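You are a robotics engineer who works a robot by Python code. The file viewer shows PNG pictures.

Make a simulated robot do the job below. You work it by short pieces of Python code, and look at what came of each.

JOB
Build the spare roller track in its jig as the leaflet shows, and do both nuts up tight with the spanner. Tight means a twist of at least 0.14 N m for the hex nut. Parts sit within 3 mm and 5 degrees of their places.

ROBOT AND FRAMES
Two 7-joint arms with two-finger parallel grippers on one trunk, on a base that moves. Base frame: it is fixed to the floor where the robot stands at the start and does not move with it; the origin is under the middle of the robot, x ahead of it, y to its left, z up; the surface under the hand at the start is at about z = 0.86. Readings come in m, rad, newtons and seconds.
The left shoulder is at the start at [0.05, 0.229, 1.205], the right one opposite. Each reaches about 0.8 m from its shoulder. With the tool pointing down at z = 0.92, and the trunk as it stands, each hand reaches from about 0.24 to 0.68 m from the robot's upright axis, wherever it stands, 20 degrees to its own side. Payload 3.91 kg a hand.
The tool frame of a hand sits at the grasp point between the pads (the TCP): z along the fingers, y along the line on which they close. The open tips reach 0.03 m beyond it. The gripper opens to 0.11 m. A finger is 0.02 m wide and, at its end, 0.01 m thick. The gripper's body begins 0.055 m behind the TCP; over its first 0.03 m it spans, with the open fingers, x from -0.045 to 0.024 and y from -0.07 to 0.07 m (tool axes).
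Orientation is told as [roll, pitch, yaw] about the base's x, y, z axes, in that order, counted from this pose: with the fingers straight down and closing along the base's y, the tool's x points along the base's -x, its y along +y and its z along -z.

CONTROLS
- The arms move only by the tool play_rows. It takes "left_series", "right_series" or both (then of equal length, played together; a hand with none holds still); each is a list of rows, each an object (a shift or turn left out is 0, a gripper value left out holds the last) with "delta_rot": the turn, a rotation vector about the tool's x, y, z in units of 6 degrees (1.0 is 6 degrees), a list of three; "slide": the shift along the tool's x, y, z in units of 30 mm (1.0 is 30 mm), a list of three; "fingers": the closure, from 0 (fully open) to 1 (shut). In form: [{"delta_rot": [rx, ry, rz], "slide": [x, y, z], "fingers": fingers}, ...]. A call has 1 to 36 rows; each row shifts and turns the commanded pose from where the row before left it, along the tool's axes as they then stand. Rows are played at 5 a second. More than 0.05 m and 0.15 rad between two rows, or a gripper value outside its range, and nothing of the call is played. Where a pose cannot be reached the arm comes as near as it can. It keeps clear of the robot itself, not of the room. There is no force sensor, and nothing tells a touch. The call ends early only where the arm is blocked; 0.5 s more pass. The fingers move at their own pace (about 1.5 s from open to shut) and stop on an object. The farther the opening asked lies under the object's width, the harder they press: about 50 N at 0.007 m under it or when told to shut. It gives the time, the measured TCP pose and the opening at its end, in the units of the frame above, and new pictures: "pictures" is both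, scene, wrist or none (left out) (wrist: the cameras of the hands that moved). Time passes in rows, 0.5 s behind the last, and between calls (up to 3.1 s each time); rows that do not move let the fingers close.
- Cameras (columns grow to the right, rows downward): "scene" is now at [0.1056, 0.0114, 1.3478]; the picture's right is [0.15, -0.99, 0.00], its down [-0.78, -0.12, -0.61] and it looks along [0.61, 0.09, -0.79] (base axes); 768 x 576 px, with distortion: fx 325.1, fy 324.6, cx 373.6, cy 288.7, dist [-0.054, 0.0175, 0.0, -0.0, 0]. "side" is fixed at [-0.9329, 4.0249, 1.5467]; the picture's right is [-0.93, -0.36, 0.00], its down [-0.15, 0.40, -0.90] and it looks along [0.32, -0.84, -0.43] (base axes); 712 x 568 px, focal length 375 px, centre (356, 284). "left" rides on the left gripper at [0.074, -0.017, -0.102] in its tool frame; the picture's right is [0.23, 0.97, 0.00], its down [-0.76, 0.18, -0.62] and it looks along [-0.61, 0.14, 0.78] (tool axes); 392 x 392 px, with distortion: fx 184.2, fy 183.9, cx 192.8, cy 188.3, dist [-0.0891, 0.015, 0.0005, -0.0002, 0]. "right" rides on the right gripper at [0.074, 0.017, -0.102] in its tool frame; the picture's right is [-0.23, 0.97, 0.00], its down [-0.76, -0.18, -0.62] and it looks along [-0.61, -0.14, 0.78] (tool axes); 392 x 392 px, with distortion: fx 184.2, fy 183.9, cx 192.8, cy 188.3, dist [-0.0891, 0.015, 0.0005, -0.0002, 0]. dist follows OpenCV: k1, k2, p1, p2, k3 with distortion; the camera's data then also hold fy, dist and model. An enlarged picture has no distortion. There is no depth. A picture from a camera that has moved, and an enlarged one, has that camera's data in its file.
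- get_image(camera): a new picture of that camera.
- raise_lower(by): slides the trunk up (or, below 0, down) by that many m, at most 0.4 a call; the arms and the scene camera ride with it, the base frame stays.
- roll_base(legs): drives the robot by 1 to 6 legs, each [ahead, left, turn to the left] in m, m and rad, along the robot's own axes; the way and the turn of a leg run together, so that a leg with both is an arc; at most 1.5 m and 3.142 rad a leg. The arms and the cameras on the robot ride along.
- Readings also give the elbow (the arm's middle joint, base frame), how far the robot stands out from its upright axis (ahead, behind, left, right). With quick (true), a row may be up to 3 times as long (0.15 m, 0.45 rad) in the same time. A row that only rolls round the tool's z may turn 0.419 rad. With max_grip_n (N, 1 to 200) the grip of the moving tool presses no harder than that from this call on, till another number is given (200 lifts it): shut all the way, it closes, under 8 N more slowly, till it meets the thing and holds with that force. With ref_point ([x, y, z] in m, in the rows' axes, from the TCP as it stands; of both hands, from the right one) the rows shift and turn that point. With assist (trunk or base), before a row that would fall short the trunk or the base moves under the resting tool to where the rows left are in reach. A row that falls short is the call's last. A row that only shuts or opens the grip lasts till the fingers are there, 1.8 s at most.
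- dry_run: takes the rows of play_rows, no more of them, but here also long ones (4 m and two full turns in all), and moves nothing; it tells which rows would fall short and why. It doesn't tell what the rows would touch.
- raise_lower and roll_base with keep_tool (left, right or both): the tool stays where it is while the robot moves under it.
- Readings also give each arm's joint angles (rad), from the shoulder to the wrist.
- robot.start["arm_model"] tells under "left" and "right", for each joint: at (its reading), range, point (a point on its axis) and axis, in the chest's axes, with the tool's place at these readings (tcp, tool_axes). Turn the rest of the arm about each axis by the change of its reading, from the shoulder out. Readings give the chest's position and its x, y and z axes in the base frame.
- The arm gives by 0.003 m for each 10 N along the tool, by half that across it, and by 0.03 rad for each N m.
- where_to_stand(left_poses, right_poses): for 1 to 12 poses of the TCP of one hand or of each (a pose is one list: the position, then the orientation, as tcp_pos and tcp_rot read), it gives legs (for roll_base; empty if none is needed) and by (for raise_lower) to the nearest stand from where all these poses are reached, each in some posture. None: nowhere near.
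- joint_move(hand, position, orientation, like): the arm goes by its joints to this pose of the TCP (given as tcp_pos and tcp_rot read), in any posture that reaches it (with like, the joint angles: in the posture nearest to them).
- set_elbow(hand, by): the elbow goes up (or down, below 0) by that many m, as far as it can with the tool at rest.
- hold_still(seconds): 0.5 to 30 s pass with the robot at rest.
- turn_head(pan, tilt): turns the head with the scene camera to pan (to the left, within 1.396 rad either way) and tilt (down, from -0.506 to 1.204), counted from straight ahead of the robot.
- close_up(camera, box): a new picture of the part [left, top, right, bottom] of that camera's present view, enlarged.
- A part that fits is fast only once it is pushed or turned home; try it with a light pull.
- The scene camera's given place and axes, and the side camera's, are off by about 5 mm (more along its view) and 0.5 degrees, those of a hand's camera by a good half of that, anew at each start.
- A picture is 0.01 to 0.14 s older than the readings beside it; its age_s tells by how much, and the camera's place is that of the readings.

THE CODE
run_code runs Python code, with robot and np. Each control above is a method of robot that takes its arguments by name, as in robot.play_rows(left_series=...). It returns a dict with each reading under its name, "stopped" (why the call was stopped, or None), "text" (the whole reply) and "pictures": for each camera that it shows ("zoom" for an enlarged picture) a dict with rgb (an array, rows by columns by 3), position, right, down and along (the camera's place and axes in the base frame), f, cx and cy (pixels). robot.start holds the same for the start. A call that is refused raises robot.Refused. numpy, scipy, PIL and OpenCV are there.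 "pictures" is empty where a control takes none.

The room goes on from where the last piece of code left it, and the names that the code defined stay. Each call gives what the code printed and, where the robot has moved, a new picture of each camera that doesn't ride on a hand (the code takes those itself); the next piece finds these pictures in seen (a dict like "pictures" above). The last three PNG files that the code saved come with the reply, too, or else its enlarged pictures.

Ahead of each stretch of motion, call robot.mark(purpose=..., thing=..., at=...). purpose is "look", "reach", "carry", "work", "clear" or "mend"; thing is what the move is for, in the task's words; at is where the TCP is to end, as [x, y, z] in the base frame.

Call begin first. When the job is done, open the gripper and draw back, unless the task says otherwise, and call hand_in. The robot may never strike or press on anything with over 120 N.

Request:
begin()

```text
The code runs in /workdir/runs/start0.
t: 0.0
left_tcp_pos: [0.3105, 0.3251, 1.1699]
left_tcp_rot: [0.0, 0.001, 0.001]
left_opening: 0.11
left_joint angles: [-0.014, 2.016, 0.375, 2.178, -1.007, 1.587, -2.442]
left_elbow: [0.0687, 0.5055, 1.3453]
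right_tcp_pos: [0.3509, -0.035, 1.193]
right_tcp_rot: [-0.001, -0.002, -0.001]
right_opening: 0.11
right_joint angles: [1.873, 0.37, -1.312, 1.85, -1.187, 1.831, -1.574]
right_elbow: [0.3288, -0.3229, 1.2989]
trunk travel left (down, up): [-0.425, 0.078]
robot x, y, heading: [-0.0014, -0.0048, 0.003]
stands out: [0.404, 0.295, 0.579, 0.383]
chest position: [0.0, -0.0003, 1.2044]
chest axes: [[1.0, 0.0, 0.0], [0.0, 1.0, 0.0], [0.0, 0.0, 1.0]]
head pan, tilt: [0.148, 0.909]
at 0 s; pictures: scene, side
```

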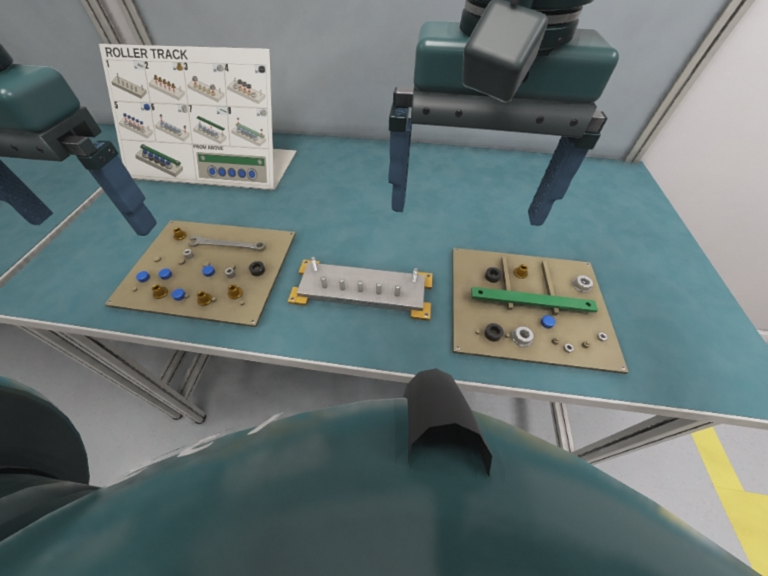

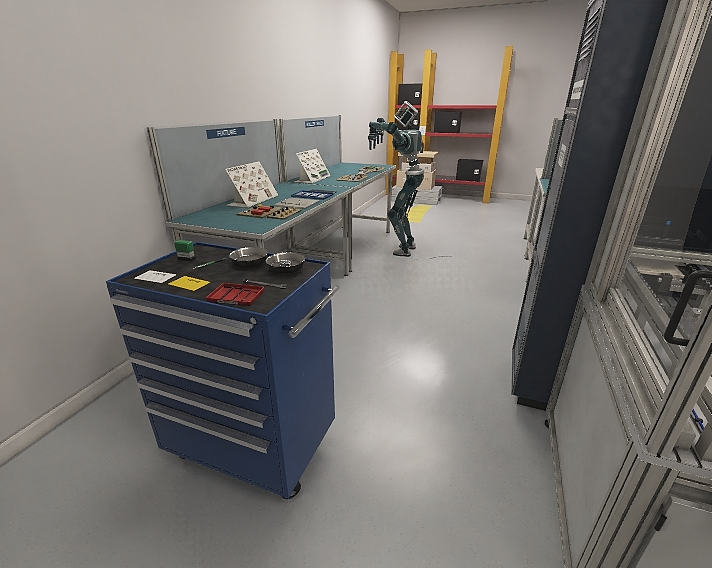

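```python
from PIL import Image
import cv2, json
def save(p,name):
    Image.fromarray(p['rgb']).save(name)
r=robot.close_up(camera='scene',box=[95,35,285,195]); save(r['pictures']['zoom'],'leaf.png')
print({k:v for k,v in r['pictures']['zoom'].items() if k!='rgb'}, r['pictures']['zoom']['rgb'].shape)
r=robot.close_up(camera='scene',box=[100,200,300,340]); save(r['pictures']['zoom'],'ltray.png')
r=robot.close_up(camera='scene',box=[440,235,640,385]); save(r['pictures']['zoom'],'rtray.png')
print(robot.start.keys())
print(robot.start['arm_model'])
print({k:v for k,v in robot.start['pictures']['scene'].items() if k!='rgb'})
```

```text
{'position': array([0.1056, 0.0114, 1.3478]), 'right': array([ 0.1471, -0.9891,  0.    ]), 'down': array([-0.7807, -0.1161, -0.6141]), 'along': array([ 0.6074,  0.0903, -0.7892]), 'f': 1098.1, 'cx': 1025.7, 'cy': 895.4, 'age_s': 0.02} (576, 768, 3)
dict_keys(['stopped', 'text', 't', 'left_tcp_pos', 'left_tcp_rot', 'left_opening', 'left_joint angles', 'left_elbow', 'right_tcp_pos', 'right_tcp_rot', 'right_opening', 'right_joint angles', 'right_elbow', 'trunk travel left (down, up)', 'robot x, y, heading', 'stands out', 'chest position', 'chest axes', 'head pan, tilt', 'pictures', 'arm_model'])
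{'left': {'at': [-0.01344, 2.01568, 0.37507, 2.17765, -1.00618, 1.58668, -2.44137], 'range': [[-1.15192, 2.96706], [-0.40143, 2.56563], [-2.56563, 2.56563], [0.03491, 2.51327], [-2.86234, 2.86234], [-2.00713, 2.00713], [-3.00197, 3.00197]], 'point': [[0.05, 0.1646, 0.0], [0.05, 0.229, 0.0], [0.0505, 0.3129, 0.04], [0.0705, 0.5057, 0.1398], [0.1547, 0.4569, 0.152], [0.3106, 0.3254, 0.1552], [0.3106, 0.3254, 0.1002]], 'axis': [[0.0, -1.0, 0.0], [0.9999, 0.0, -0.0135], [-0.0058, -0.9027, -0.4303], [0.355, 0.4004, -0.8448], [-0.7646, 0.6443, -0.0159], [0.6444, 0.7647, -0.0001], [0.0001, 0.0001, 1.0]], 'slides': [False, False, False, False, False, False, False], 'tcp': [0.3106, 0.3254, -0.0348], 'tool_axes': [[-1.0, 0.0, 0.0001], [0.0, 1.0, -0.0001], [-0.0001, -0.0001, -1.0]]}, 'right': {'at': [1.87256, 0.37036, -1.31319, 1.84935, -1.187, 1.83068, -1.57359], 'range': [[-1.15192, 2.96706], [-0.40143, 2.56563], [-2.56563, 2.56563], [0.03491, 2.51327], [-2.86234, 2.86234], [-2.00713, 2.00713], [-3.00197, 3.00197]], 'point': [[0.05, -0.1646, 0.0], [0.05, -0.229, 0.0], [0.1328, -0.2627, 0.0258], [0.3311, -0.3232, 0.0928], [0.35, -0.2324, 0.1248], [0.3507, -0.0353, 0.1774], [0.3508, -0.0353, 0.1224]], 'axis': [[0.0, -1.0, 0.0], [0.2972, 0.0, -0.9548], [0.8901, -0.3619, 0.2771], [-0.3755, -0.2375, 0.8959], [0.0037, 0.9662, 0.2577], [-1.0, 0.0039, -0.0002], [0.0002, 0.0008, -1.0]], 'slides': [False, False, False, False, False, False, False], 'tcp': [0.3508, -0.0352, -0.0126], 'tool_axes': [[-1.0, 0.0011, -0.0002], [0.0011, 1.0, 0.0008], [0.0002, 0.0008, -1.0]]}}
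{'position': array([0.1056, 0.0114, 1.3478]), 'right': array([ 0.1471, -0.9891,  0.    ]), 'down': array([-0.7807, -0.1161, -0.6141]), 'along': array([ 0.6074,  0.0903, -0.7892]), 'f': 325.1, 'cx': 373.6, 'cy': 288.7, 'fy': 324.6, 'dist': array([-0.054 ,  0.0175,  0.    , -0.    ,  0.    ]), 'model': 'radial', 'age_s': 0.02}
at 0 s; pictures: leaf.png, ltray.png, rtray.png
```

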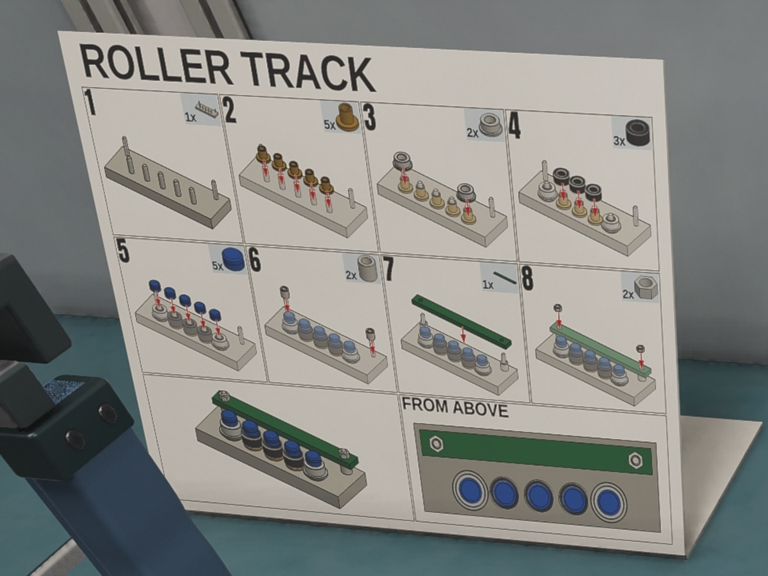

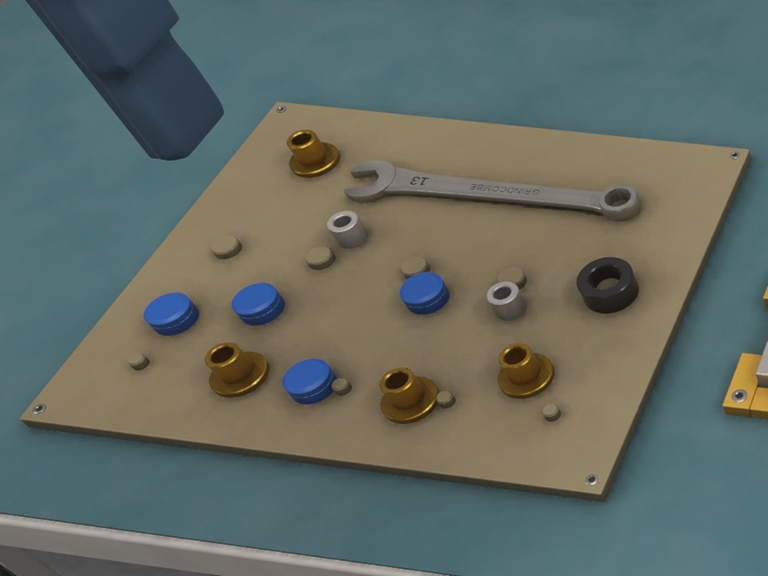

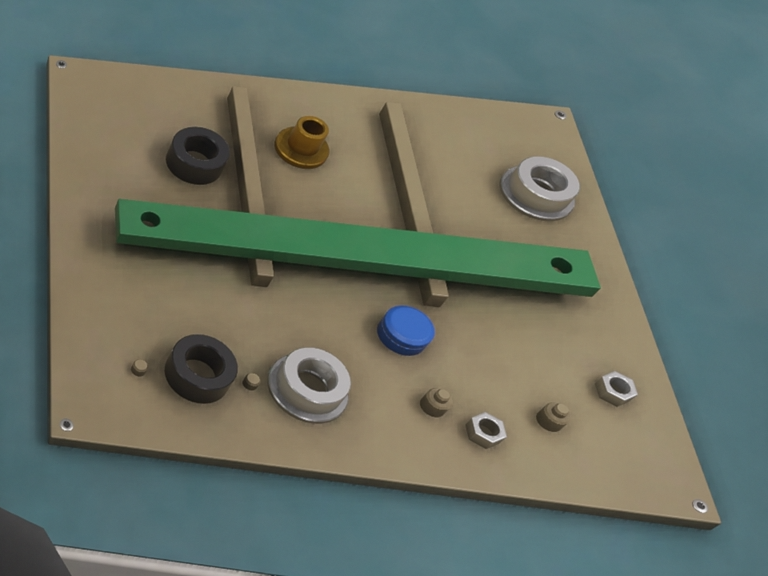

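```python
r=robot.close_up(camera='scene',box=[100,55,196,127]); save(r['pictures']['zoom'],'a.png')
r=robot.close_up(camera='scene',box=[180,55,276,127]); save(r['pictures']['zoom'],'b.png')
r=robot.close_up(camera='scene',box=[280,235,445,335]); save(r['pictures']['zoom'],'c.png')
```

```text
at 0 s; pictures: a.png, b.png, c.png
```

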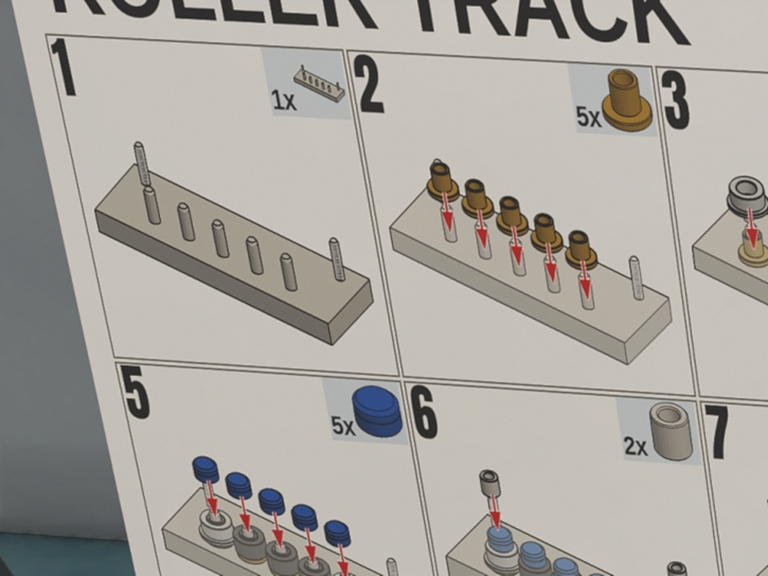

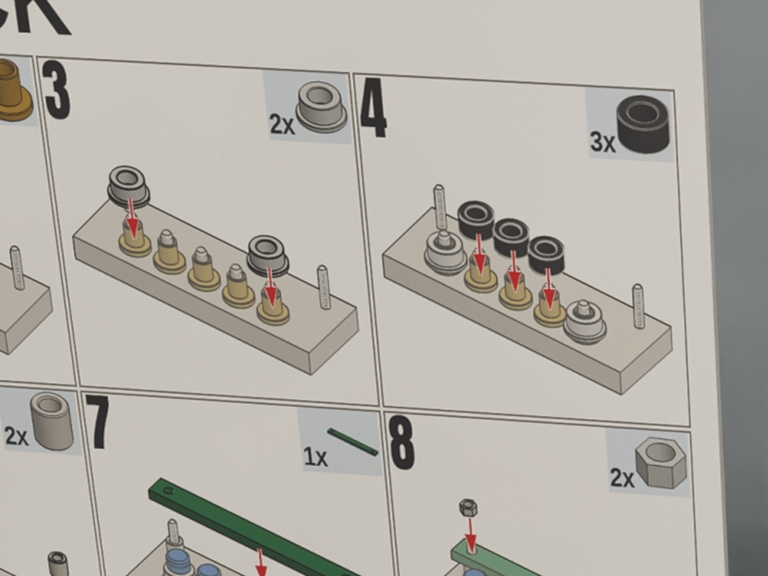

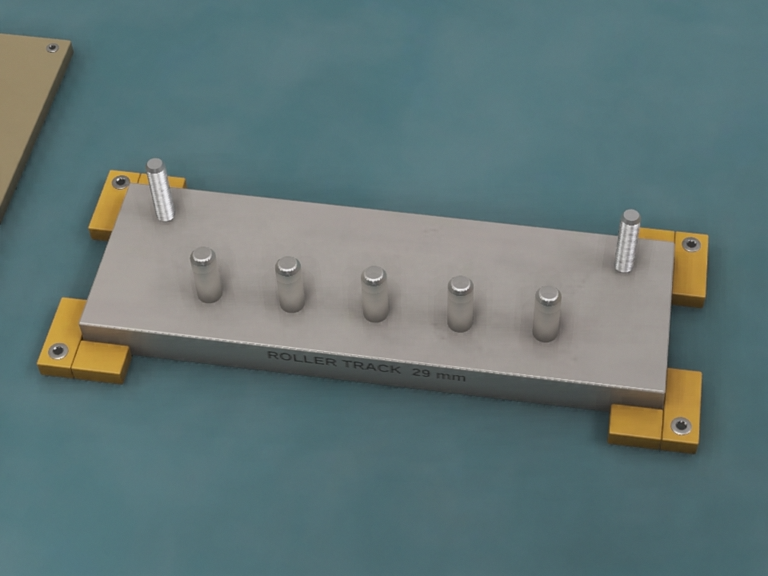

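```python
r=robot.close_up(camera='scene',box=[110,100,206,172]); save(r['pictures']['zoom'],'a.png')
r=robot.close_up(camera='scene',box=[180,100,276,172]); save(r['pictures']['zoom'],'b.png')
r=robot.close_up(camera='scene',box=[130,125,275,195]); save(r['pictures']['zoom'],'c.png')
```

```text
at 0 s; pictures: a.png, b.png, c.png
```

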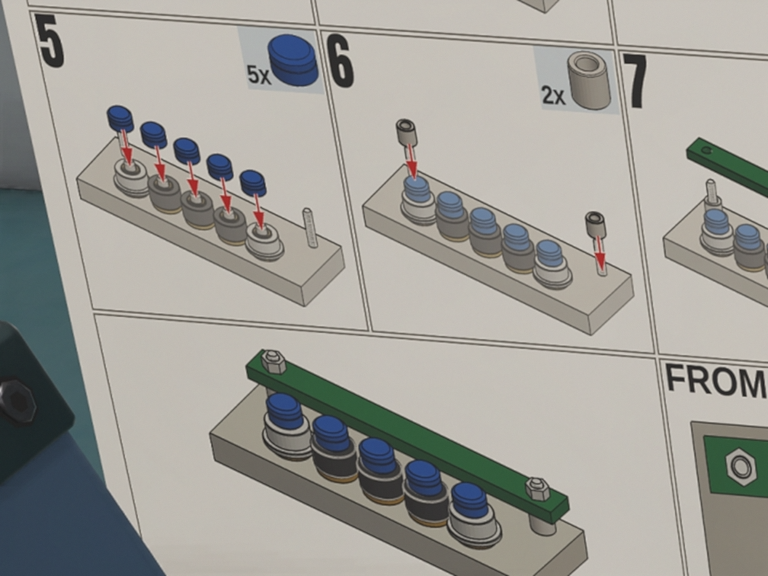

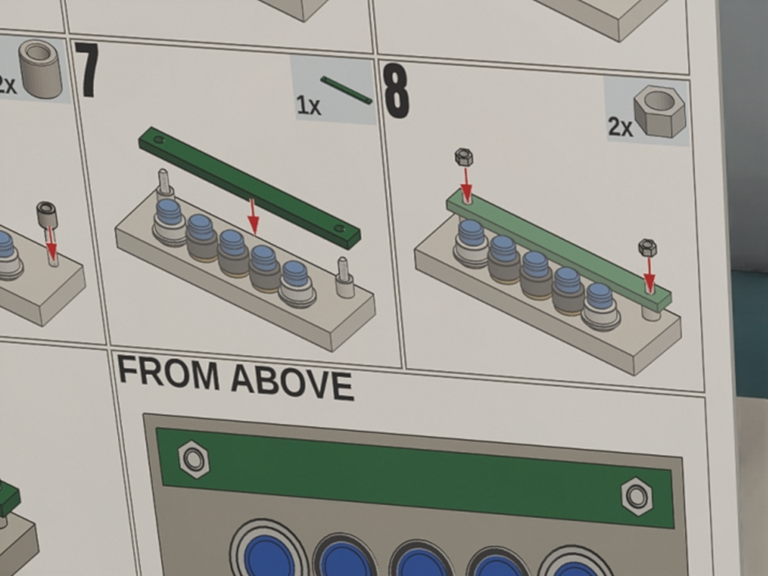

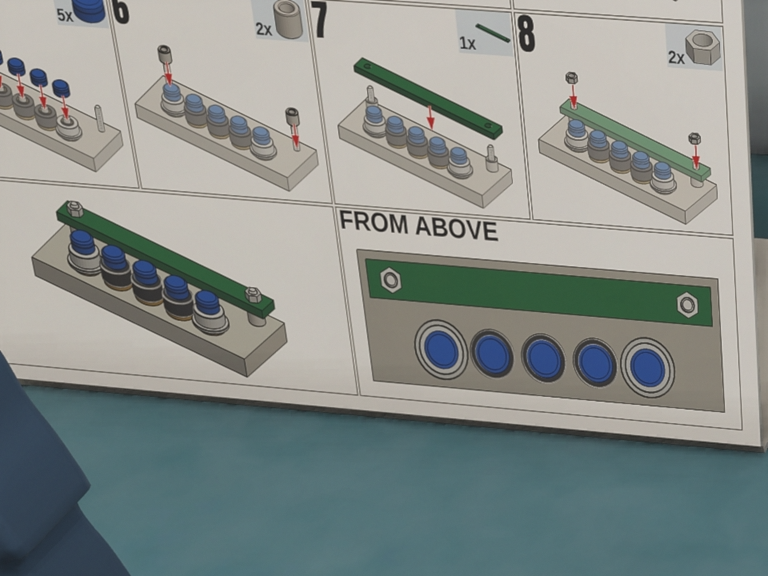

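```python
L0=robot.get_image(camera='left')['pictures']['left']; R0=robot.get_image(camera='right')['pictures']['right']
def info(p): return {k:v for k,v in p.items() if k!='rgb'}
print(info(L0)); print(info(R0))
Image.fromarray(L0['rgb']).resize((784,784),Image.LANCZOS).save('a.png')
Image.fromarray(R0['rgb']).resize((784,784),Image.LANCZOS).save('b.png')
S0=robot.start['pictures']['scene']
def ray(p,u,v):
    f=p['f']; fy=p.get('fy',f)
    x=(u-p['cx'])/f; y=(v-p['cy'])/fy
    if 'dist' in p and p['dist'] is not None:
        K=np.array([[f,0,p['cx']],[0,fy,p['cy']],[0,0,1.]])
        x,y=cv2.undistortPoints(np.array([[[u,v]]],float),K,np.array(p['dist'],float))[0,0]
    d=np.array(p['along'])+x*np.array(p['right'])+y*np.array(p['down'])
    return np.array(p['position'],float), d/np.linalg.norm(d)
def hit(p,u,v,z):
    o,d=ray(p,u,v); return o+d*(z-o[2])/d[2]
for n,(u,v) in dict(pin1=(324,288),pin5=(398,296),ltl=(172,221),ltbl=(107,304),ltr=(296,232),lbr=(255,324),rtl=(453,248),rtr=(590,262),rbr=(628,372),rbl=(453,351)).items():
    print(n,hit(S0,u,v,0.87).round(3))
```

```text
{'position': array([0.2363, 0.3078, 1.272 ]), 'right': array([-0.2277,  0.9737,  0.0015]), 'down': array([0.7611, 0.1769, 0.6241]), 'along': array([ 0.6074,  0.1432, -0.7813]), 'f': 184.2, 'cx': 192.8, 'cy': 188.3, 'fy': 183.9, 'dist': array([-0.0891,  0.015 ,  0.0005, -0.0002,  0.    ]), 'model': 'radial', 'age_s': 0.016}
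{'position': array([ 0.2777, -0.0194,  1.295 ]), 'right': array([0.2283, 0.9736, 0.0014]), 'down': array([ 0.7606, -0.1793,  0.624 ]), 'along': array([ 0.6078, -0.1414, -0.7814]), 'f': 184.2, 'cx': 192.8, 'cy': 188.3, 'fy': 183.9, 'dist': array([-0.0891,  0.015 ,  0.0005, -0.0002,  0.    ]), 'model': 'radial', 'age_s': 0.023}
pin1 [0.461 0.158 0.87 ]
pin5 [0.463 0.019 0.87 ]
ltl [0.599 0.549 0.87 ]
ltbl [0.365 0.548 0.87 ]
ltr [0.603 0.255 0.87 ]
lbr [0.367 0.258 0.87 ]
rtl [ 0.603 -0.081  0.87 ]
rtr [ 0.606 -0.36   0.87 ]
rbr [ 0.366 -0.359  0.87 ]
rbl [ 0.365 -0.081  0.87 ]
at 0 s; pictures: a.png, b.png
```

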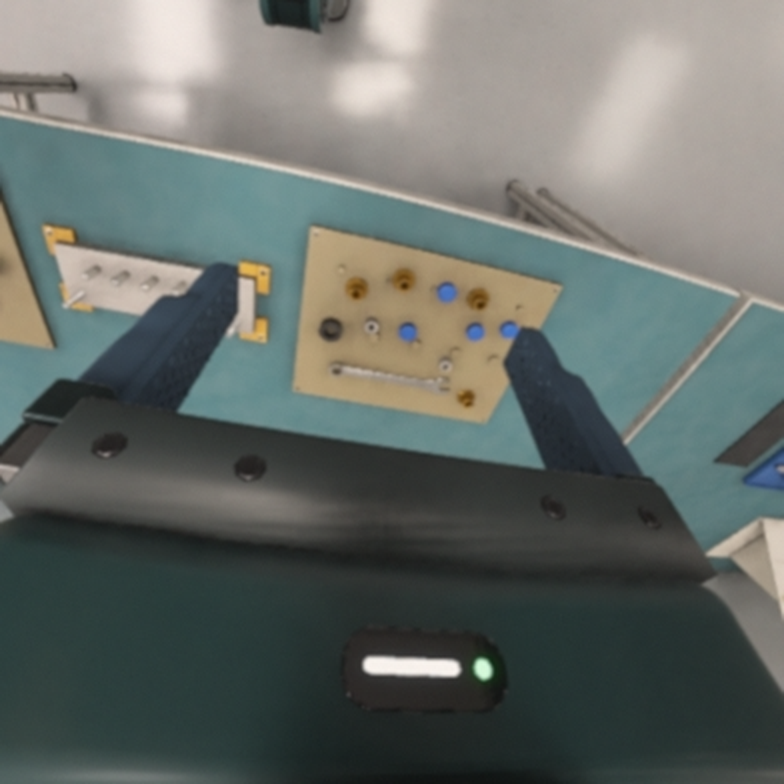

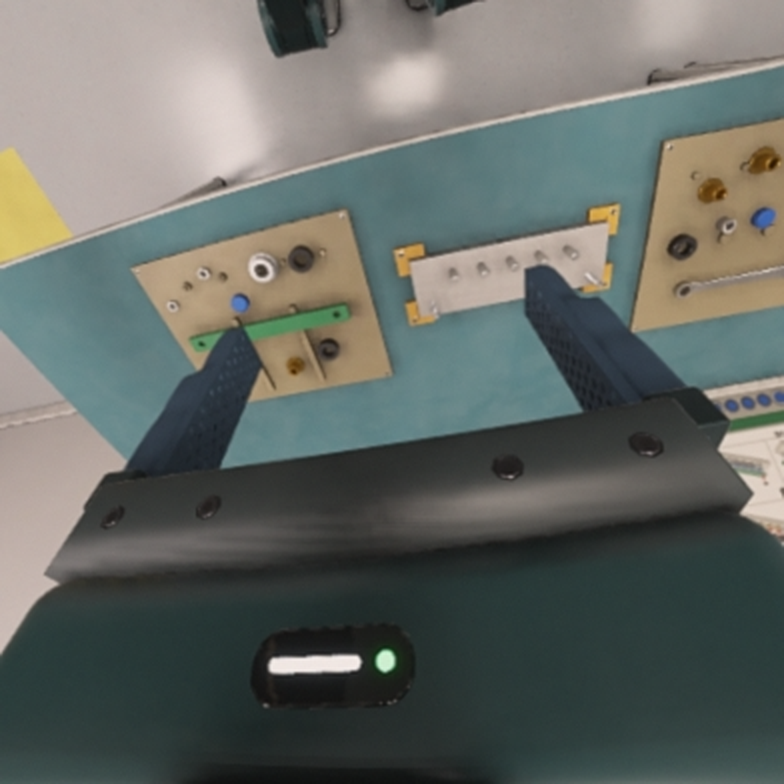

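```python
def zoom(cam,box,name=None):
    p=robot.close_up(camera=cam,box=[float(b) for b in box])['pictures']['zoom']
    if name: save(p,name)
    return p
p=zoom('scene',[175,218,275,293],'a.png'); print(info(p))
p=zoom('scene',[535,305,625,372],'b.png'); print(info(p))
p=zoom('scene',[285,245,375,312],'c.png'); print(info(p))
```

```text
{'position': array([0.1056, 0.0114, 1.3478]), 'right': array([ 0.1471, -0.9891,  0.    ]), 'down': array([-0.7807, -0.1161, -0.6141]), 'along': array([ 0.6074,  0.0903, -0.7892]), 'f': 2407.8, 'cx': 1501.6, 'cy': 539.3, 'age_s': 0.02}
{'position': array([0.1056, 0.0114, 1.3478]), 'right': array([ 0.1471, -0.9891,  0.    ]), 'down': array([-0.7807, -0.1161, -0.6141]), 'along': array([ 0.6074,  0.0903, -0.7892]), 'f': 2613.4, 'cx': -1314.4, 'cy': -123.7, 'age_s': 0.02}
{'position': array([0.1056, 0.0114, 1.3478]), 'right': array([ 0.1471, -0.9891,  0.    ]), 'down': array([-0.7807, -0.1161, -0.6141]), 'along': array([ 0.6074,  0.0903, -0.7892]), 'f': 2762.5, 'cx': 756.2, 'cy': 375.1, 'age_s': 0.02}
at 0 s; pictures: a.png, b.png, c.png
```

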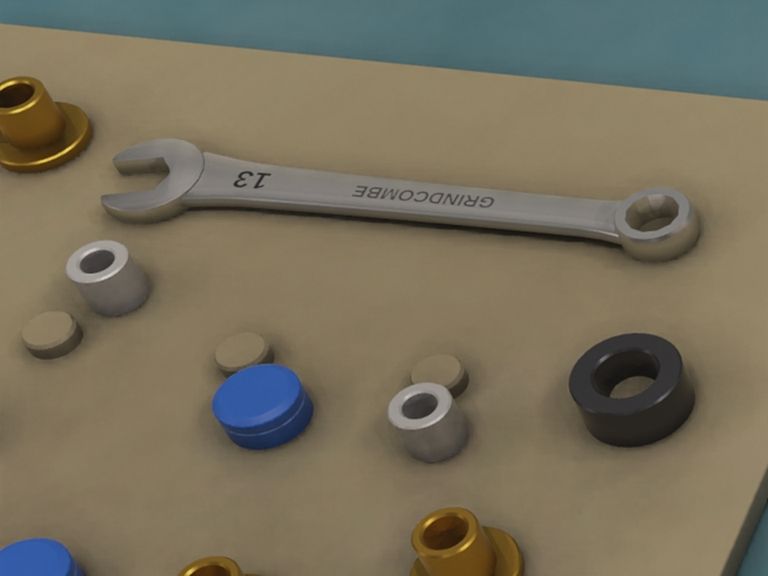

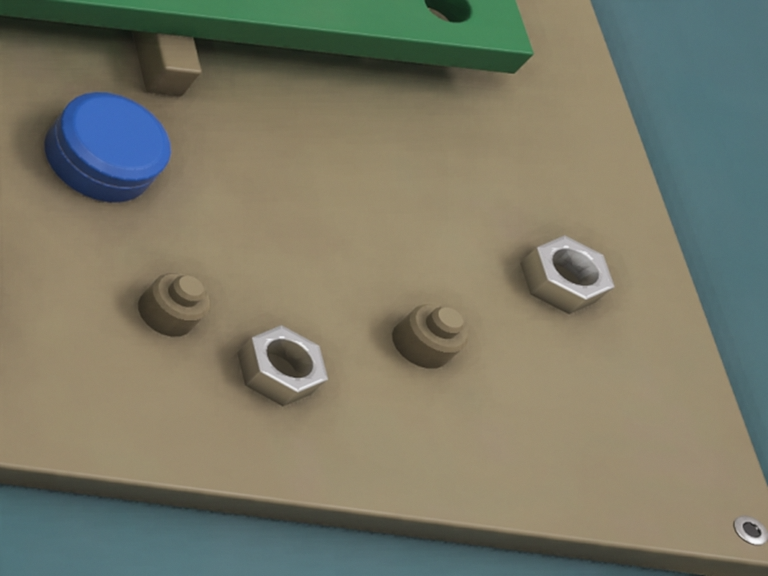

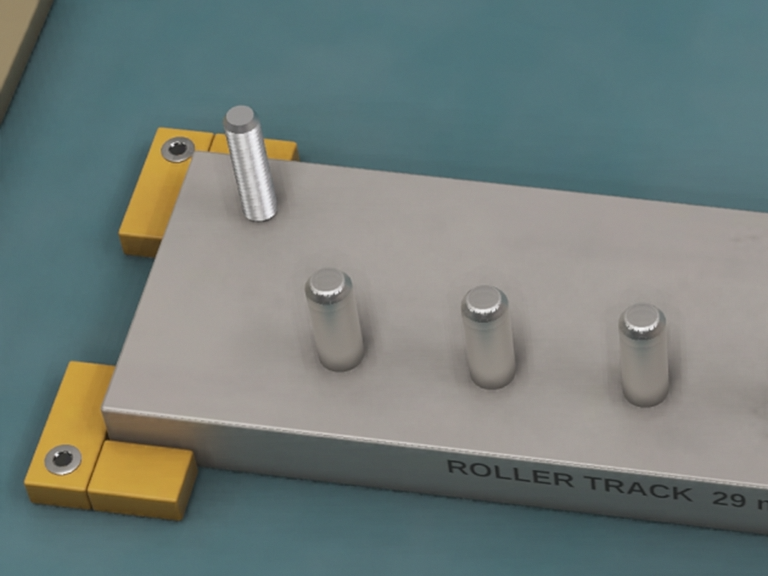

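```python
from scipy.spatial.transform import Rotation as Rot
from scipy.optimize import least_squares
from PIL import ImageDraw
def proj(p,P):
    P=np.atleast_2d(np.array(P,float))-np.array(p['position'])
    z=P@np.array(p['along']); x=P@np.array(p['right'])/z; y=P@np.array(p['down'])/z
    if p.get('dist') is not None:
        k1,k2,p1,p2,k3=p['dist']; r2=x*x+y*y; s=1+k1*r2+k2*r2**2+k3*r2**3
        x,y=x*s+2*p1*x*y+p2*(r2+2*x*x), y*s+p1*(r2+2*y*y)+2*p2*x*y
    return np.stack([p['f']*x+p['cx'],p.get('fy',p['f'])*y+p['cy']],1)
def ortho(p,c,half,n=256,interp=cv2.INTER_CUBIC):
    # picture up=+x, left=+y ; pixel (i,j) centre
    s=2*half/n
    j,i=np.meshgrid(np.arange(n),np.arange(n))
    P=np.stack([c[0]-(i-(n-1)/2)*s,c[1]-(j-(n-1)/2)*s,np.full(i.shape,c[2])],-1).reshape(-1,3)
    uv=proj(p,P).reshape(n,n,2).astype(np.float32)
    return cv2.remap(p['rgb'],uv[...,0],uv[...,1],interp)
def zoom_at(cam,full,P,w):
    u,v=proj(full,P)[0]; H,W=full['rgb'].shape[:2]; h=w*H/W
    u=min(max(u,w/2),W-w/2); v=min(max(v,h/2),H-h/2)
    return zoom(cam,[u-w/2,v-h/2,u+w/2,v+h/2])
def montage(ims,cols,name,labels=None):
    h,w=ims[0].shape[:2]; rows=(len(ims)+cols-1)//cols
    M=np.zeros((rows*h,cols*w,3),np.uint8)
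    for k,im in enumerate(ims):
        im=im.copy()
        if labels: cv2.putText(im,str(labels[k]),(3,14),cv2.FONT_HERSHEY_SIMPLEX,0.45,(255,0,0),1)
        M[k//cols*h:k//cols*h+h,k%cols*w:k%cols*w+w]=im
    Image.fromarray(M).save(name)
pl=zoom('scene',[100,200,300,340]); pr=zoom('scene',[440,235,640,385]); pj=zoom('scene',[280,235,445,335])
F={}
for n,(u,v) in dict(l1=(280,108),l2=(735,155),l3=(592,480),l4=(39,408)).items(): F[n]=hit(pl,u,v,0.866)
for n,(u,v) in dict(r1=(61,64),r2=(560,115),r3=(700,506),r4=(66,425)).items(): F[n]=hit(pr,u,v,0.866)
for n,(u,v) in dict(j1=(121,182),j2=(691,244),j3=(681,426),j4=(58,351)).items(): F[n]=hit(pj,u,v,0.868)
for n in F: print(n,F[n].round(4))
Z0={}
for cam,full,w in (('scene',S0,100),('left',L0,56),('right',R0,56)):
    ims=[]
    for n in F:
        u,v=proj(full,F[n])[0]
        if 3<u<full['rgb'].shape[1]-3 and 3<v<full['rgb'].shape[0]-3:
            z=zoom_at(cam,full,F[n],w); Z0[cam,n]=z
            ims.append(ortho(z,F[n],0.016,192))
        else: ims.append(np.zeros((192,192,3),np.uint8))
    montage(ims,4,cam+'.png',list(F))
print(Z0['left','l1']['rgb'].shape, info(Z0['left','l1']))
```

```text
l1 [0.6006 0.5541 0.866 ]
l2 [0.601  0.2663 0.866 ]
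l3 [0.3735 0.2654 0.866 ]
l4 [0.3732 0.5521 0.866 ]
r1 [ 0.6022 -0.0888  0.866 ]
r2 [ 0.603  -0.3563  0.866 ]
r3 [ 0.3755 -0.3565  0.866 ]
r4 [ 0.3746 -0.0891  0.866 ]
j1 [0.5215 0.2106 0.868 ]
j2 [ 0.5225 -0.0341  0.868 ]
j3 [ 0.431  -0.0343  0.868 ]
j4 [0.4303 0.2104 0.868 ]
(392, 392, 3) {'position': array([0.2363, 0.3078, 1.272 ]), 'right': array([-0.2277,  0.9737,  0.0015]), 'down': array([0.7611, 0.1769, 0.6241]), 'along': array([ 0.6074,  0.1432, -0.7813]), 'f': 1250.7, 'cx': -148.5, 'cy': 46.4, 'age_s': 0.016}
at 0 s; pictures: scene.png, left.png, right.png
```

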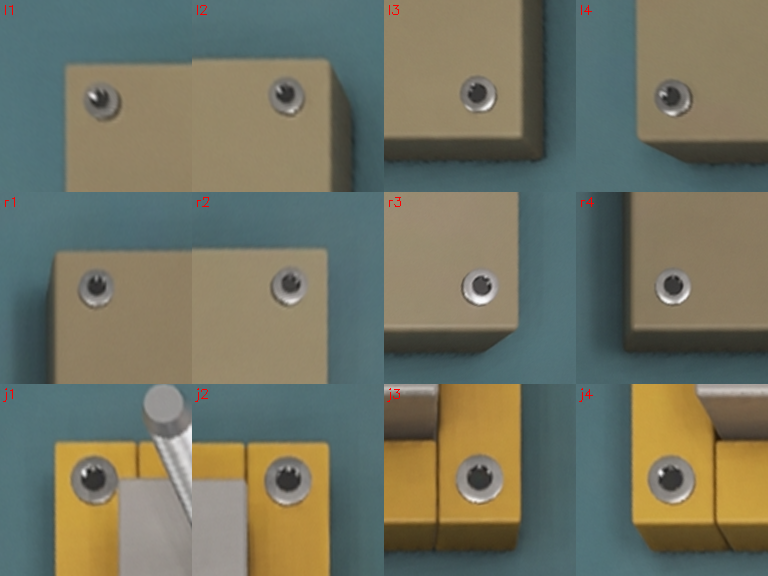

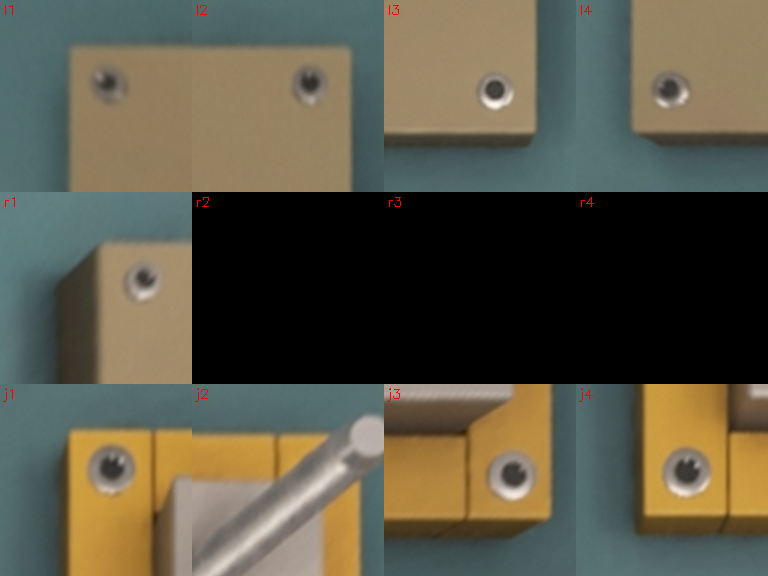

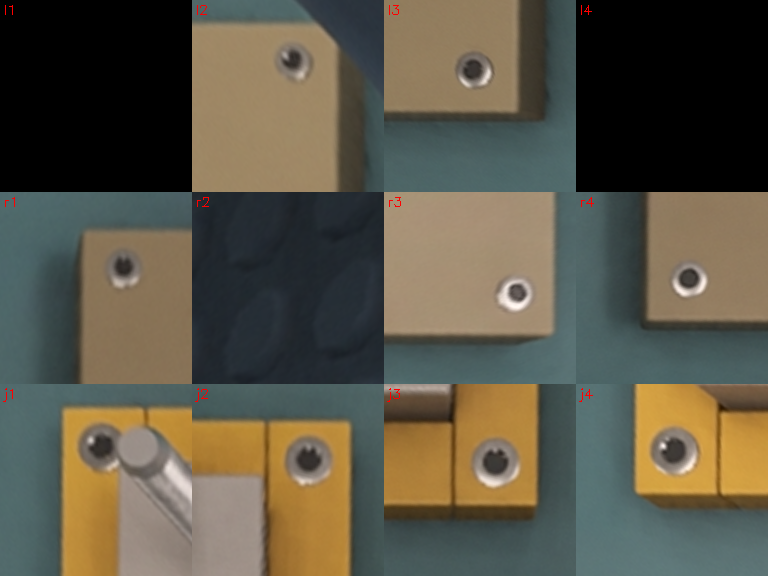

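```python
def un_ortho(c,half,n,j,i):
    s=2*half/n
    return np.array([c[0]-(i-(n-1)/2)*s,c[1]-(j-(n-1)/2)*s,c[2]])
picks={'scene':dict(l1=(102,101),l2=(287,96),l3=(478,94),l4=(674,98),r1=(96,288),r2=(289,286),r3=(480,287),r4=(673,286),j1=(94,480),j2=(288,481),j3=(479,479),j4=(671,480)),
'left':dict(l1=(110,84),l2=(310,85),l3=(495,91),l4=(671,90),r1=(143,282),j1=(111,469),j3=(512,476),j4=(687,472)),
'right':dict(l2=(294,62),l3=(475,70),r1=(124,269),r3=(514,294),r4=(689,279),j1=(101,447),j2=(309,461),j3=(496,463),j4=(675,451))}
OBS=[]  # (view, name, normalised x,y)
def norm_xy(p,P):
    d=np.array(P)-p['position']; return np.array([d@p['right'],d@p['down']])/(d@p['along'])
VIEWS={'scene0':('scene',info(S0)),'left0':('left',info(L0)),'right0':('right',info(R0))}
for cam in picks:
    for n,(j,i) in picks[cam].items():
        P=un_ortho(F[n],0.016,192,j%192,i%192)
        OBS.append((cam+'0',n,norm_xy(Z0[cam,n],P)))
a=zoom('right',[95,150,165,220]); b=zoom('right',[245,120,315,190])
c=zoom('left',[70,120,140,190]); d=zoom('left',[235,150,305,220])
FZ=dict(ra=a,rb=b,la=c,lb=d)
montage([cv2.resize(x['rgb'],(784,784),interpolation=cv2.INTER_CUBIC) for x in (a,b)],2,'a.png')
e=zoom('scene',[370,120,590,240],'b.png')
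f=zoom('scene',[0,130,180,250],'c.png')
```

```text
at 0 s; pictures: a.png, b.png, c.png
```

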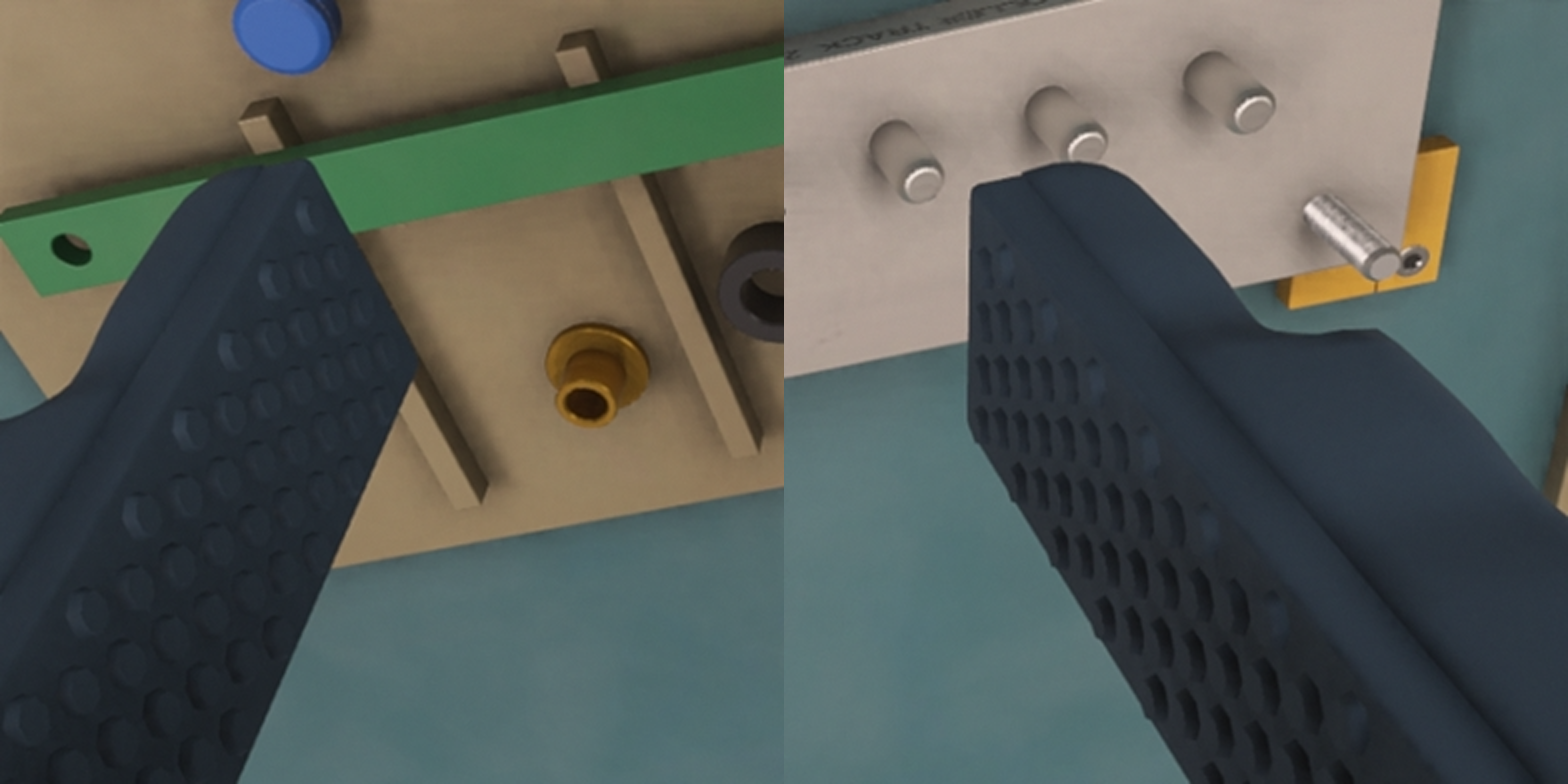

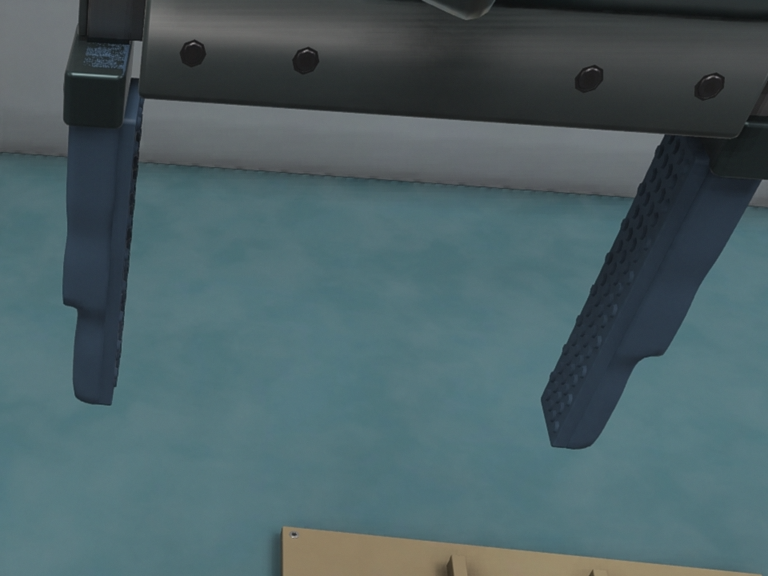

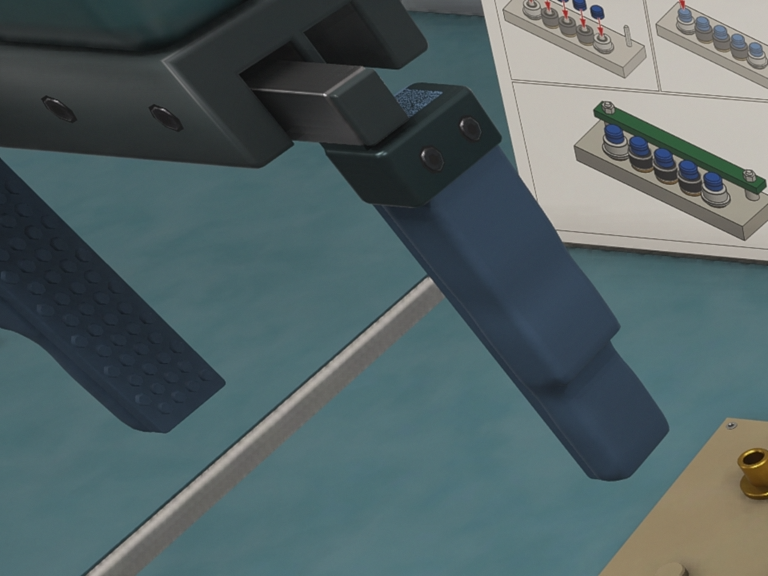

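```python
R_DOWN=np.diag([-1.,1,-1])
def rot_from_rpy(rpy): return Rot.from_euler('xyz',rpy).as_matrix()@R_DOWN
def rpy_from_rot(R): return Rot.from_matrix(R@R_DOWN.T).as_euler('xyz')
def pose(r,h): return np.array(r[h+'_tcp_pos']),rot_from_rpy(r[h+'_tcp_rot'])
st=robot.start
for h,p in (('left',L0),('right',R0)):
    t,R=pose(st,h)
    print(h,(R.T@(p['position']-t)).round(4),(R.T@np.stack([p['right'],p['down'],p['along']],1)).round(4))
print(st['left_tcp_pos'],st['left_tcp_rot'], L0['position'].tolist())
# guess screws from the right cam / scene
def tri(rays):
    A=np.zeros((3,3)); b=np.zeros(3)
    for o,d in rays:
        M=np.eye(3)-np.outer(d,d); A+=M; b+=M@o
    P=np.linalg.solve(A,b); return P,[np.linalg.norm(np.cross(P-o,d)) for o,d in rays]
t,R=pose(st,'right')
for (u,v),(u2,v2) in zip([(646,444),(507,467),(208,507),(112,517)],[(192,53),(306,61),(589,78),(709,86)]):
    P,res=tri([ray(R0,u/2,v/2),ray(e,u2,v2)]); print((R.T@(P-t)).round(4),np.round(res,4))
```

```text
left [ 0.0743 -0.0172 -0.102 ] [[ 0.2267 -0.7607 -0.6083]
 [ 0.9739  0.1761  0.1426]
 [-0.0013 -0.6249  0.7807]]
right [ 0.073   0.0154 -0.1022] [[-0.2273 -0.762  -0.6064]
 [ 0.9738 -0.1792 -0.14  ]
 [-0.0019 -0.6223  0.7828]]
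[0.3105, 0.3251, 1.1699] [0.0, 0.001, 0.001] [0.2363, 0.3078, 1.272]
[ 0.0214  0.0457 -0.0629] [0.002 0.002]
[ 0.0151  0.0238 -0.0593] [0.0015 0.0015]
[ 0.0234 -0.0283 -0.0641] [0.0023 0.0023]
[ 0.0256 -0.0479 -0.0653] [0.0024 0.0024]
at 0 s; pictures: none, as the robot has not moved
```

```python
def crop_px(cam,u,v,w):
    H,W=(576,768) if cam=='scene' else (392,392)
    h=w*H/W
    u=min(max(u,w/2),W-w/2); v=min(max(v,h/2),H-h/2)
    return zoom(cam,[u-w/2,v-h/2,u+w/2,v+h/2])
def crop_about(z,full,u,v,half_px,n=192):
    # resample zoom z about the ray of full-picture pixel (u,v)
    o,d=ray(full,u,v); c=proj(z,o+d)[0]; s=half_px*2/n*z['f']/full['f']
    j,i=np.meshgrid(np.arange(n),np.arange(n))
    im=cv2.remap(z['rgb'],(c[0]+(j-(n-1)/2)*s).astype(np.float32),(c[1]+(i-(n-1)/2)*s).astype(np.float32),cv2.INTER_CUBIC)
    def back(j,i):
        uu,vv=c[0]+(j%n-(n-1)/2)*s,c[1]+(i%n-(n-1)/2)*s
        return np.array([(uu-z['cx'])/z['f'],(vv-z['cy'])/z['f']])
    return im,back
def bright(im,g=0.6): return (255*(im/255.)**g).astype(np.uint8)
def px_of(z,full,u,v):
    o,d=ray(z,u,v); return proj(full,o+d)[0]
# names: s1..s4 = screws at tool y +,+,-,- ; pn/pf = pad corner near(+x)/far(-x), p/m = +y/-y finger
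G={'right':dict(s1=(323,222),s2=(254,233),s3=(104,253),s4=(56,258),npl=px_of(b,R0,94,93),fpl=px_of(b,R0,92,209),nm=px_of(a,R0,154,80),fm=px_of(a,R0,209,178)),
   'left':dict(s1=(325,258),s2=(276,253),s3=(125,234),s4=(54,222),npl=(258,164),fpl=(252,183),nm=(118,133),fm=(119,155))}
BK={}
for cam,full in (('right',R0),('left',L0)):
    ims=[]
    for n,(u,v) in G[cam].items():
        z=crop_px(cam,u,v,60); im,bk=crop_about(z,full,u,v,12); ims.append(bright(im)); BK[cam,n]=bk
    montage(ims,4,cam+'.png',list(G[cam]))
GS={}
for n,(u,v) in dict(Rs1=(192,53),Rs2=(306,61),Rs3=(589,78),Rs4=(709,86),Rnpl=(111,404),Rfpl=(118,370),Rnm=(552,446),Rfm=(541,401)).items(): GS[n]=px_of(e,S0,u,v)
for n,(u,v) in dict(Ls3=(58,108),Ls4=(166,117),Lnpl=(165,432),Lfpl=(225,383)).items(): GS[n]=px_of(f,S0,u,v)
ims=[]
for n,(u,v) in GS.items():
    z=crop_px('scene',u,v,100); im,bk=crop_about(z,S0,u,v,12); ims.append(bright(im)); BK['scene',n]=bk
montage(ims,4,'scene.png',list(GS))
```

```text
at 0 s; pictures: right.png, left.png, scene.png
```

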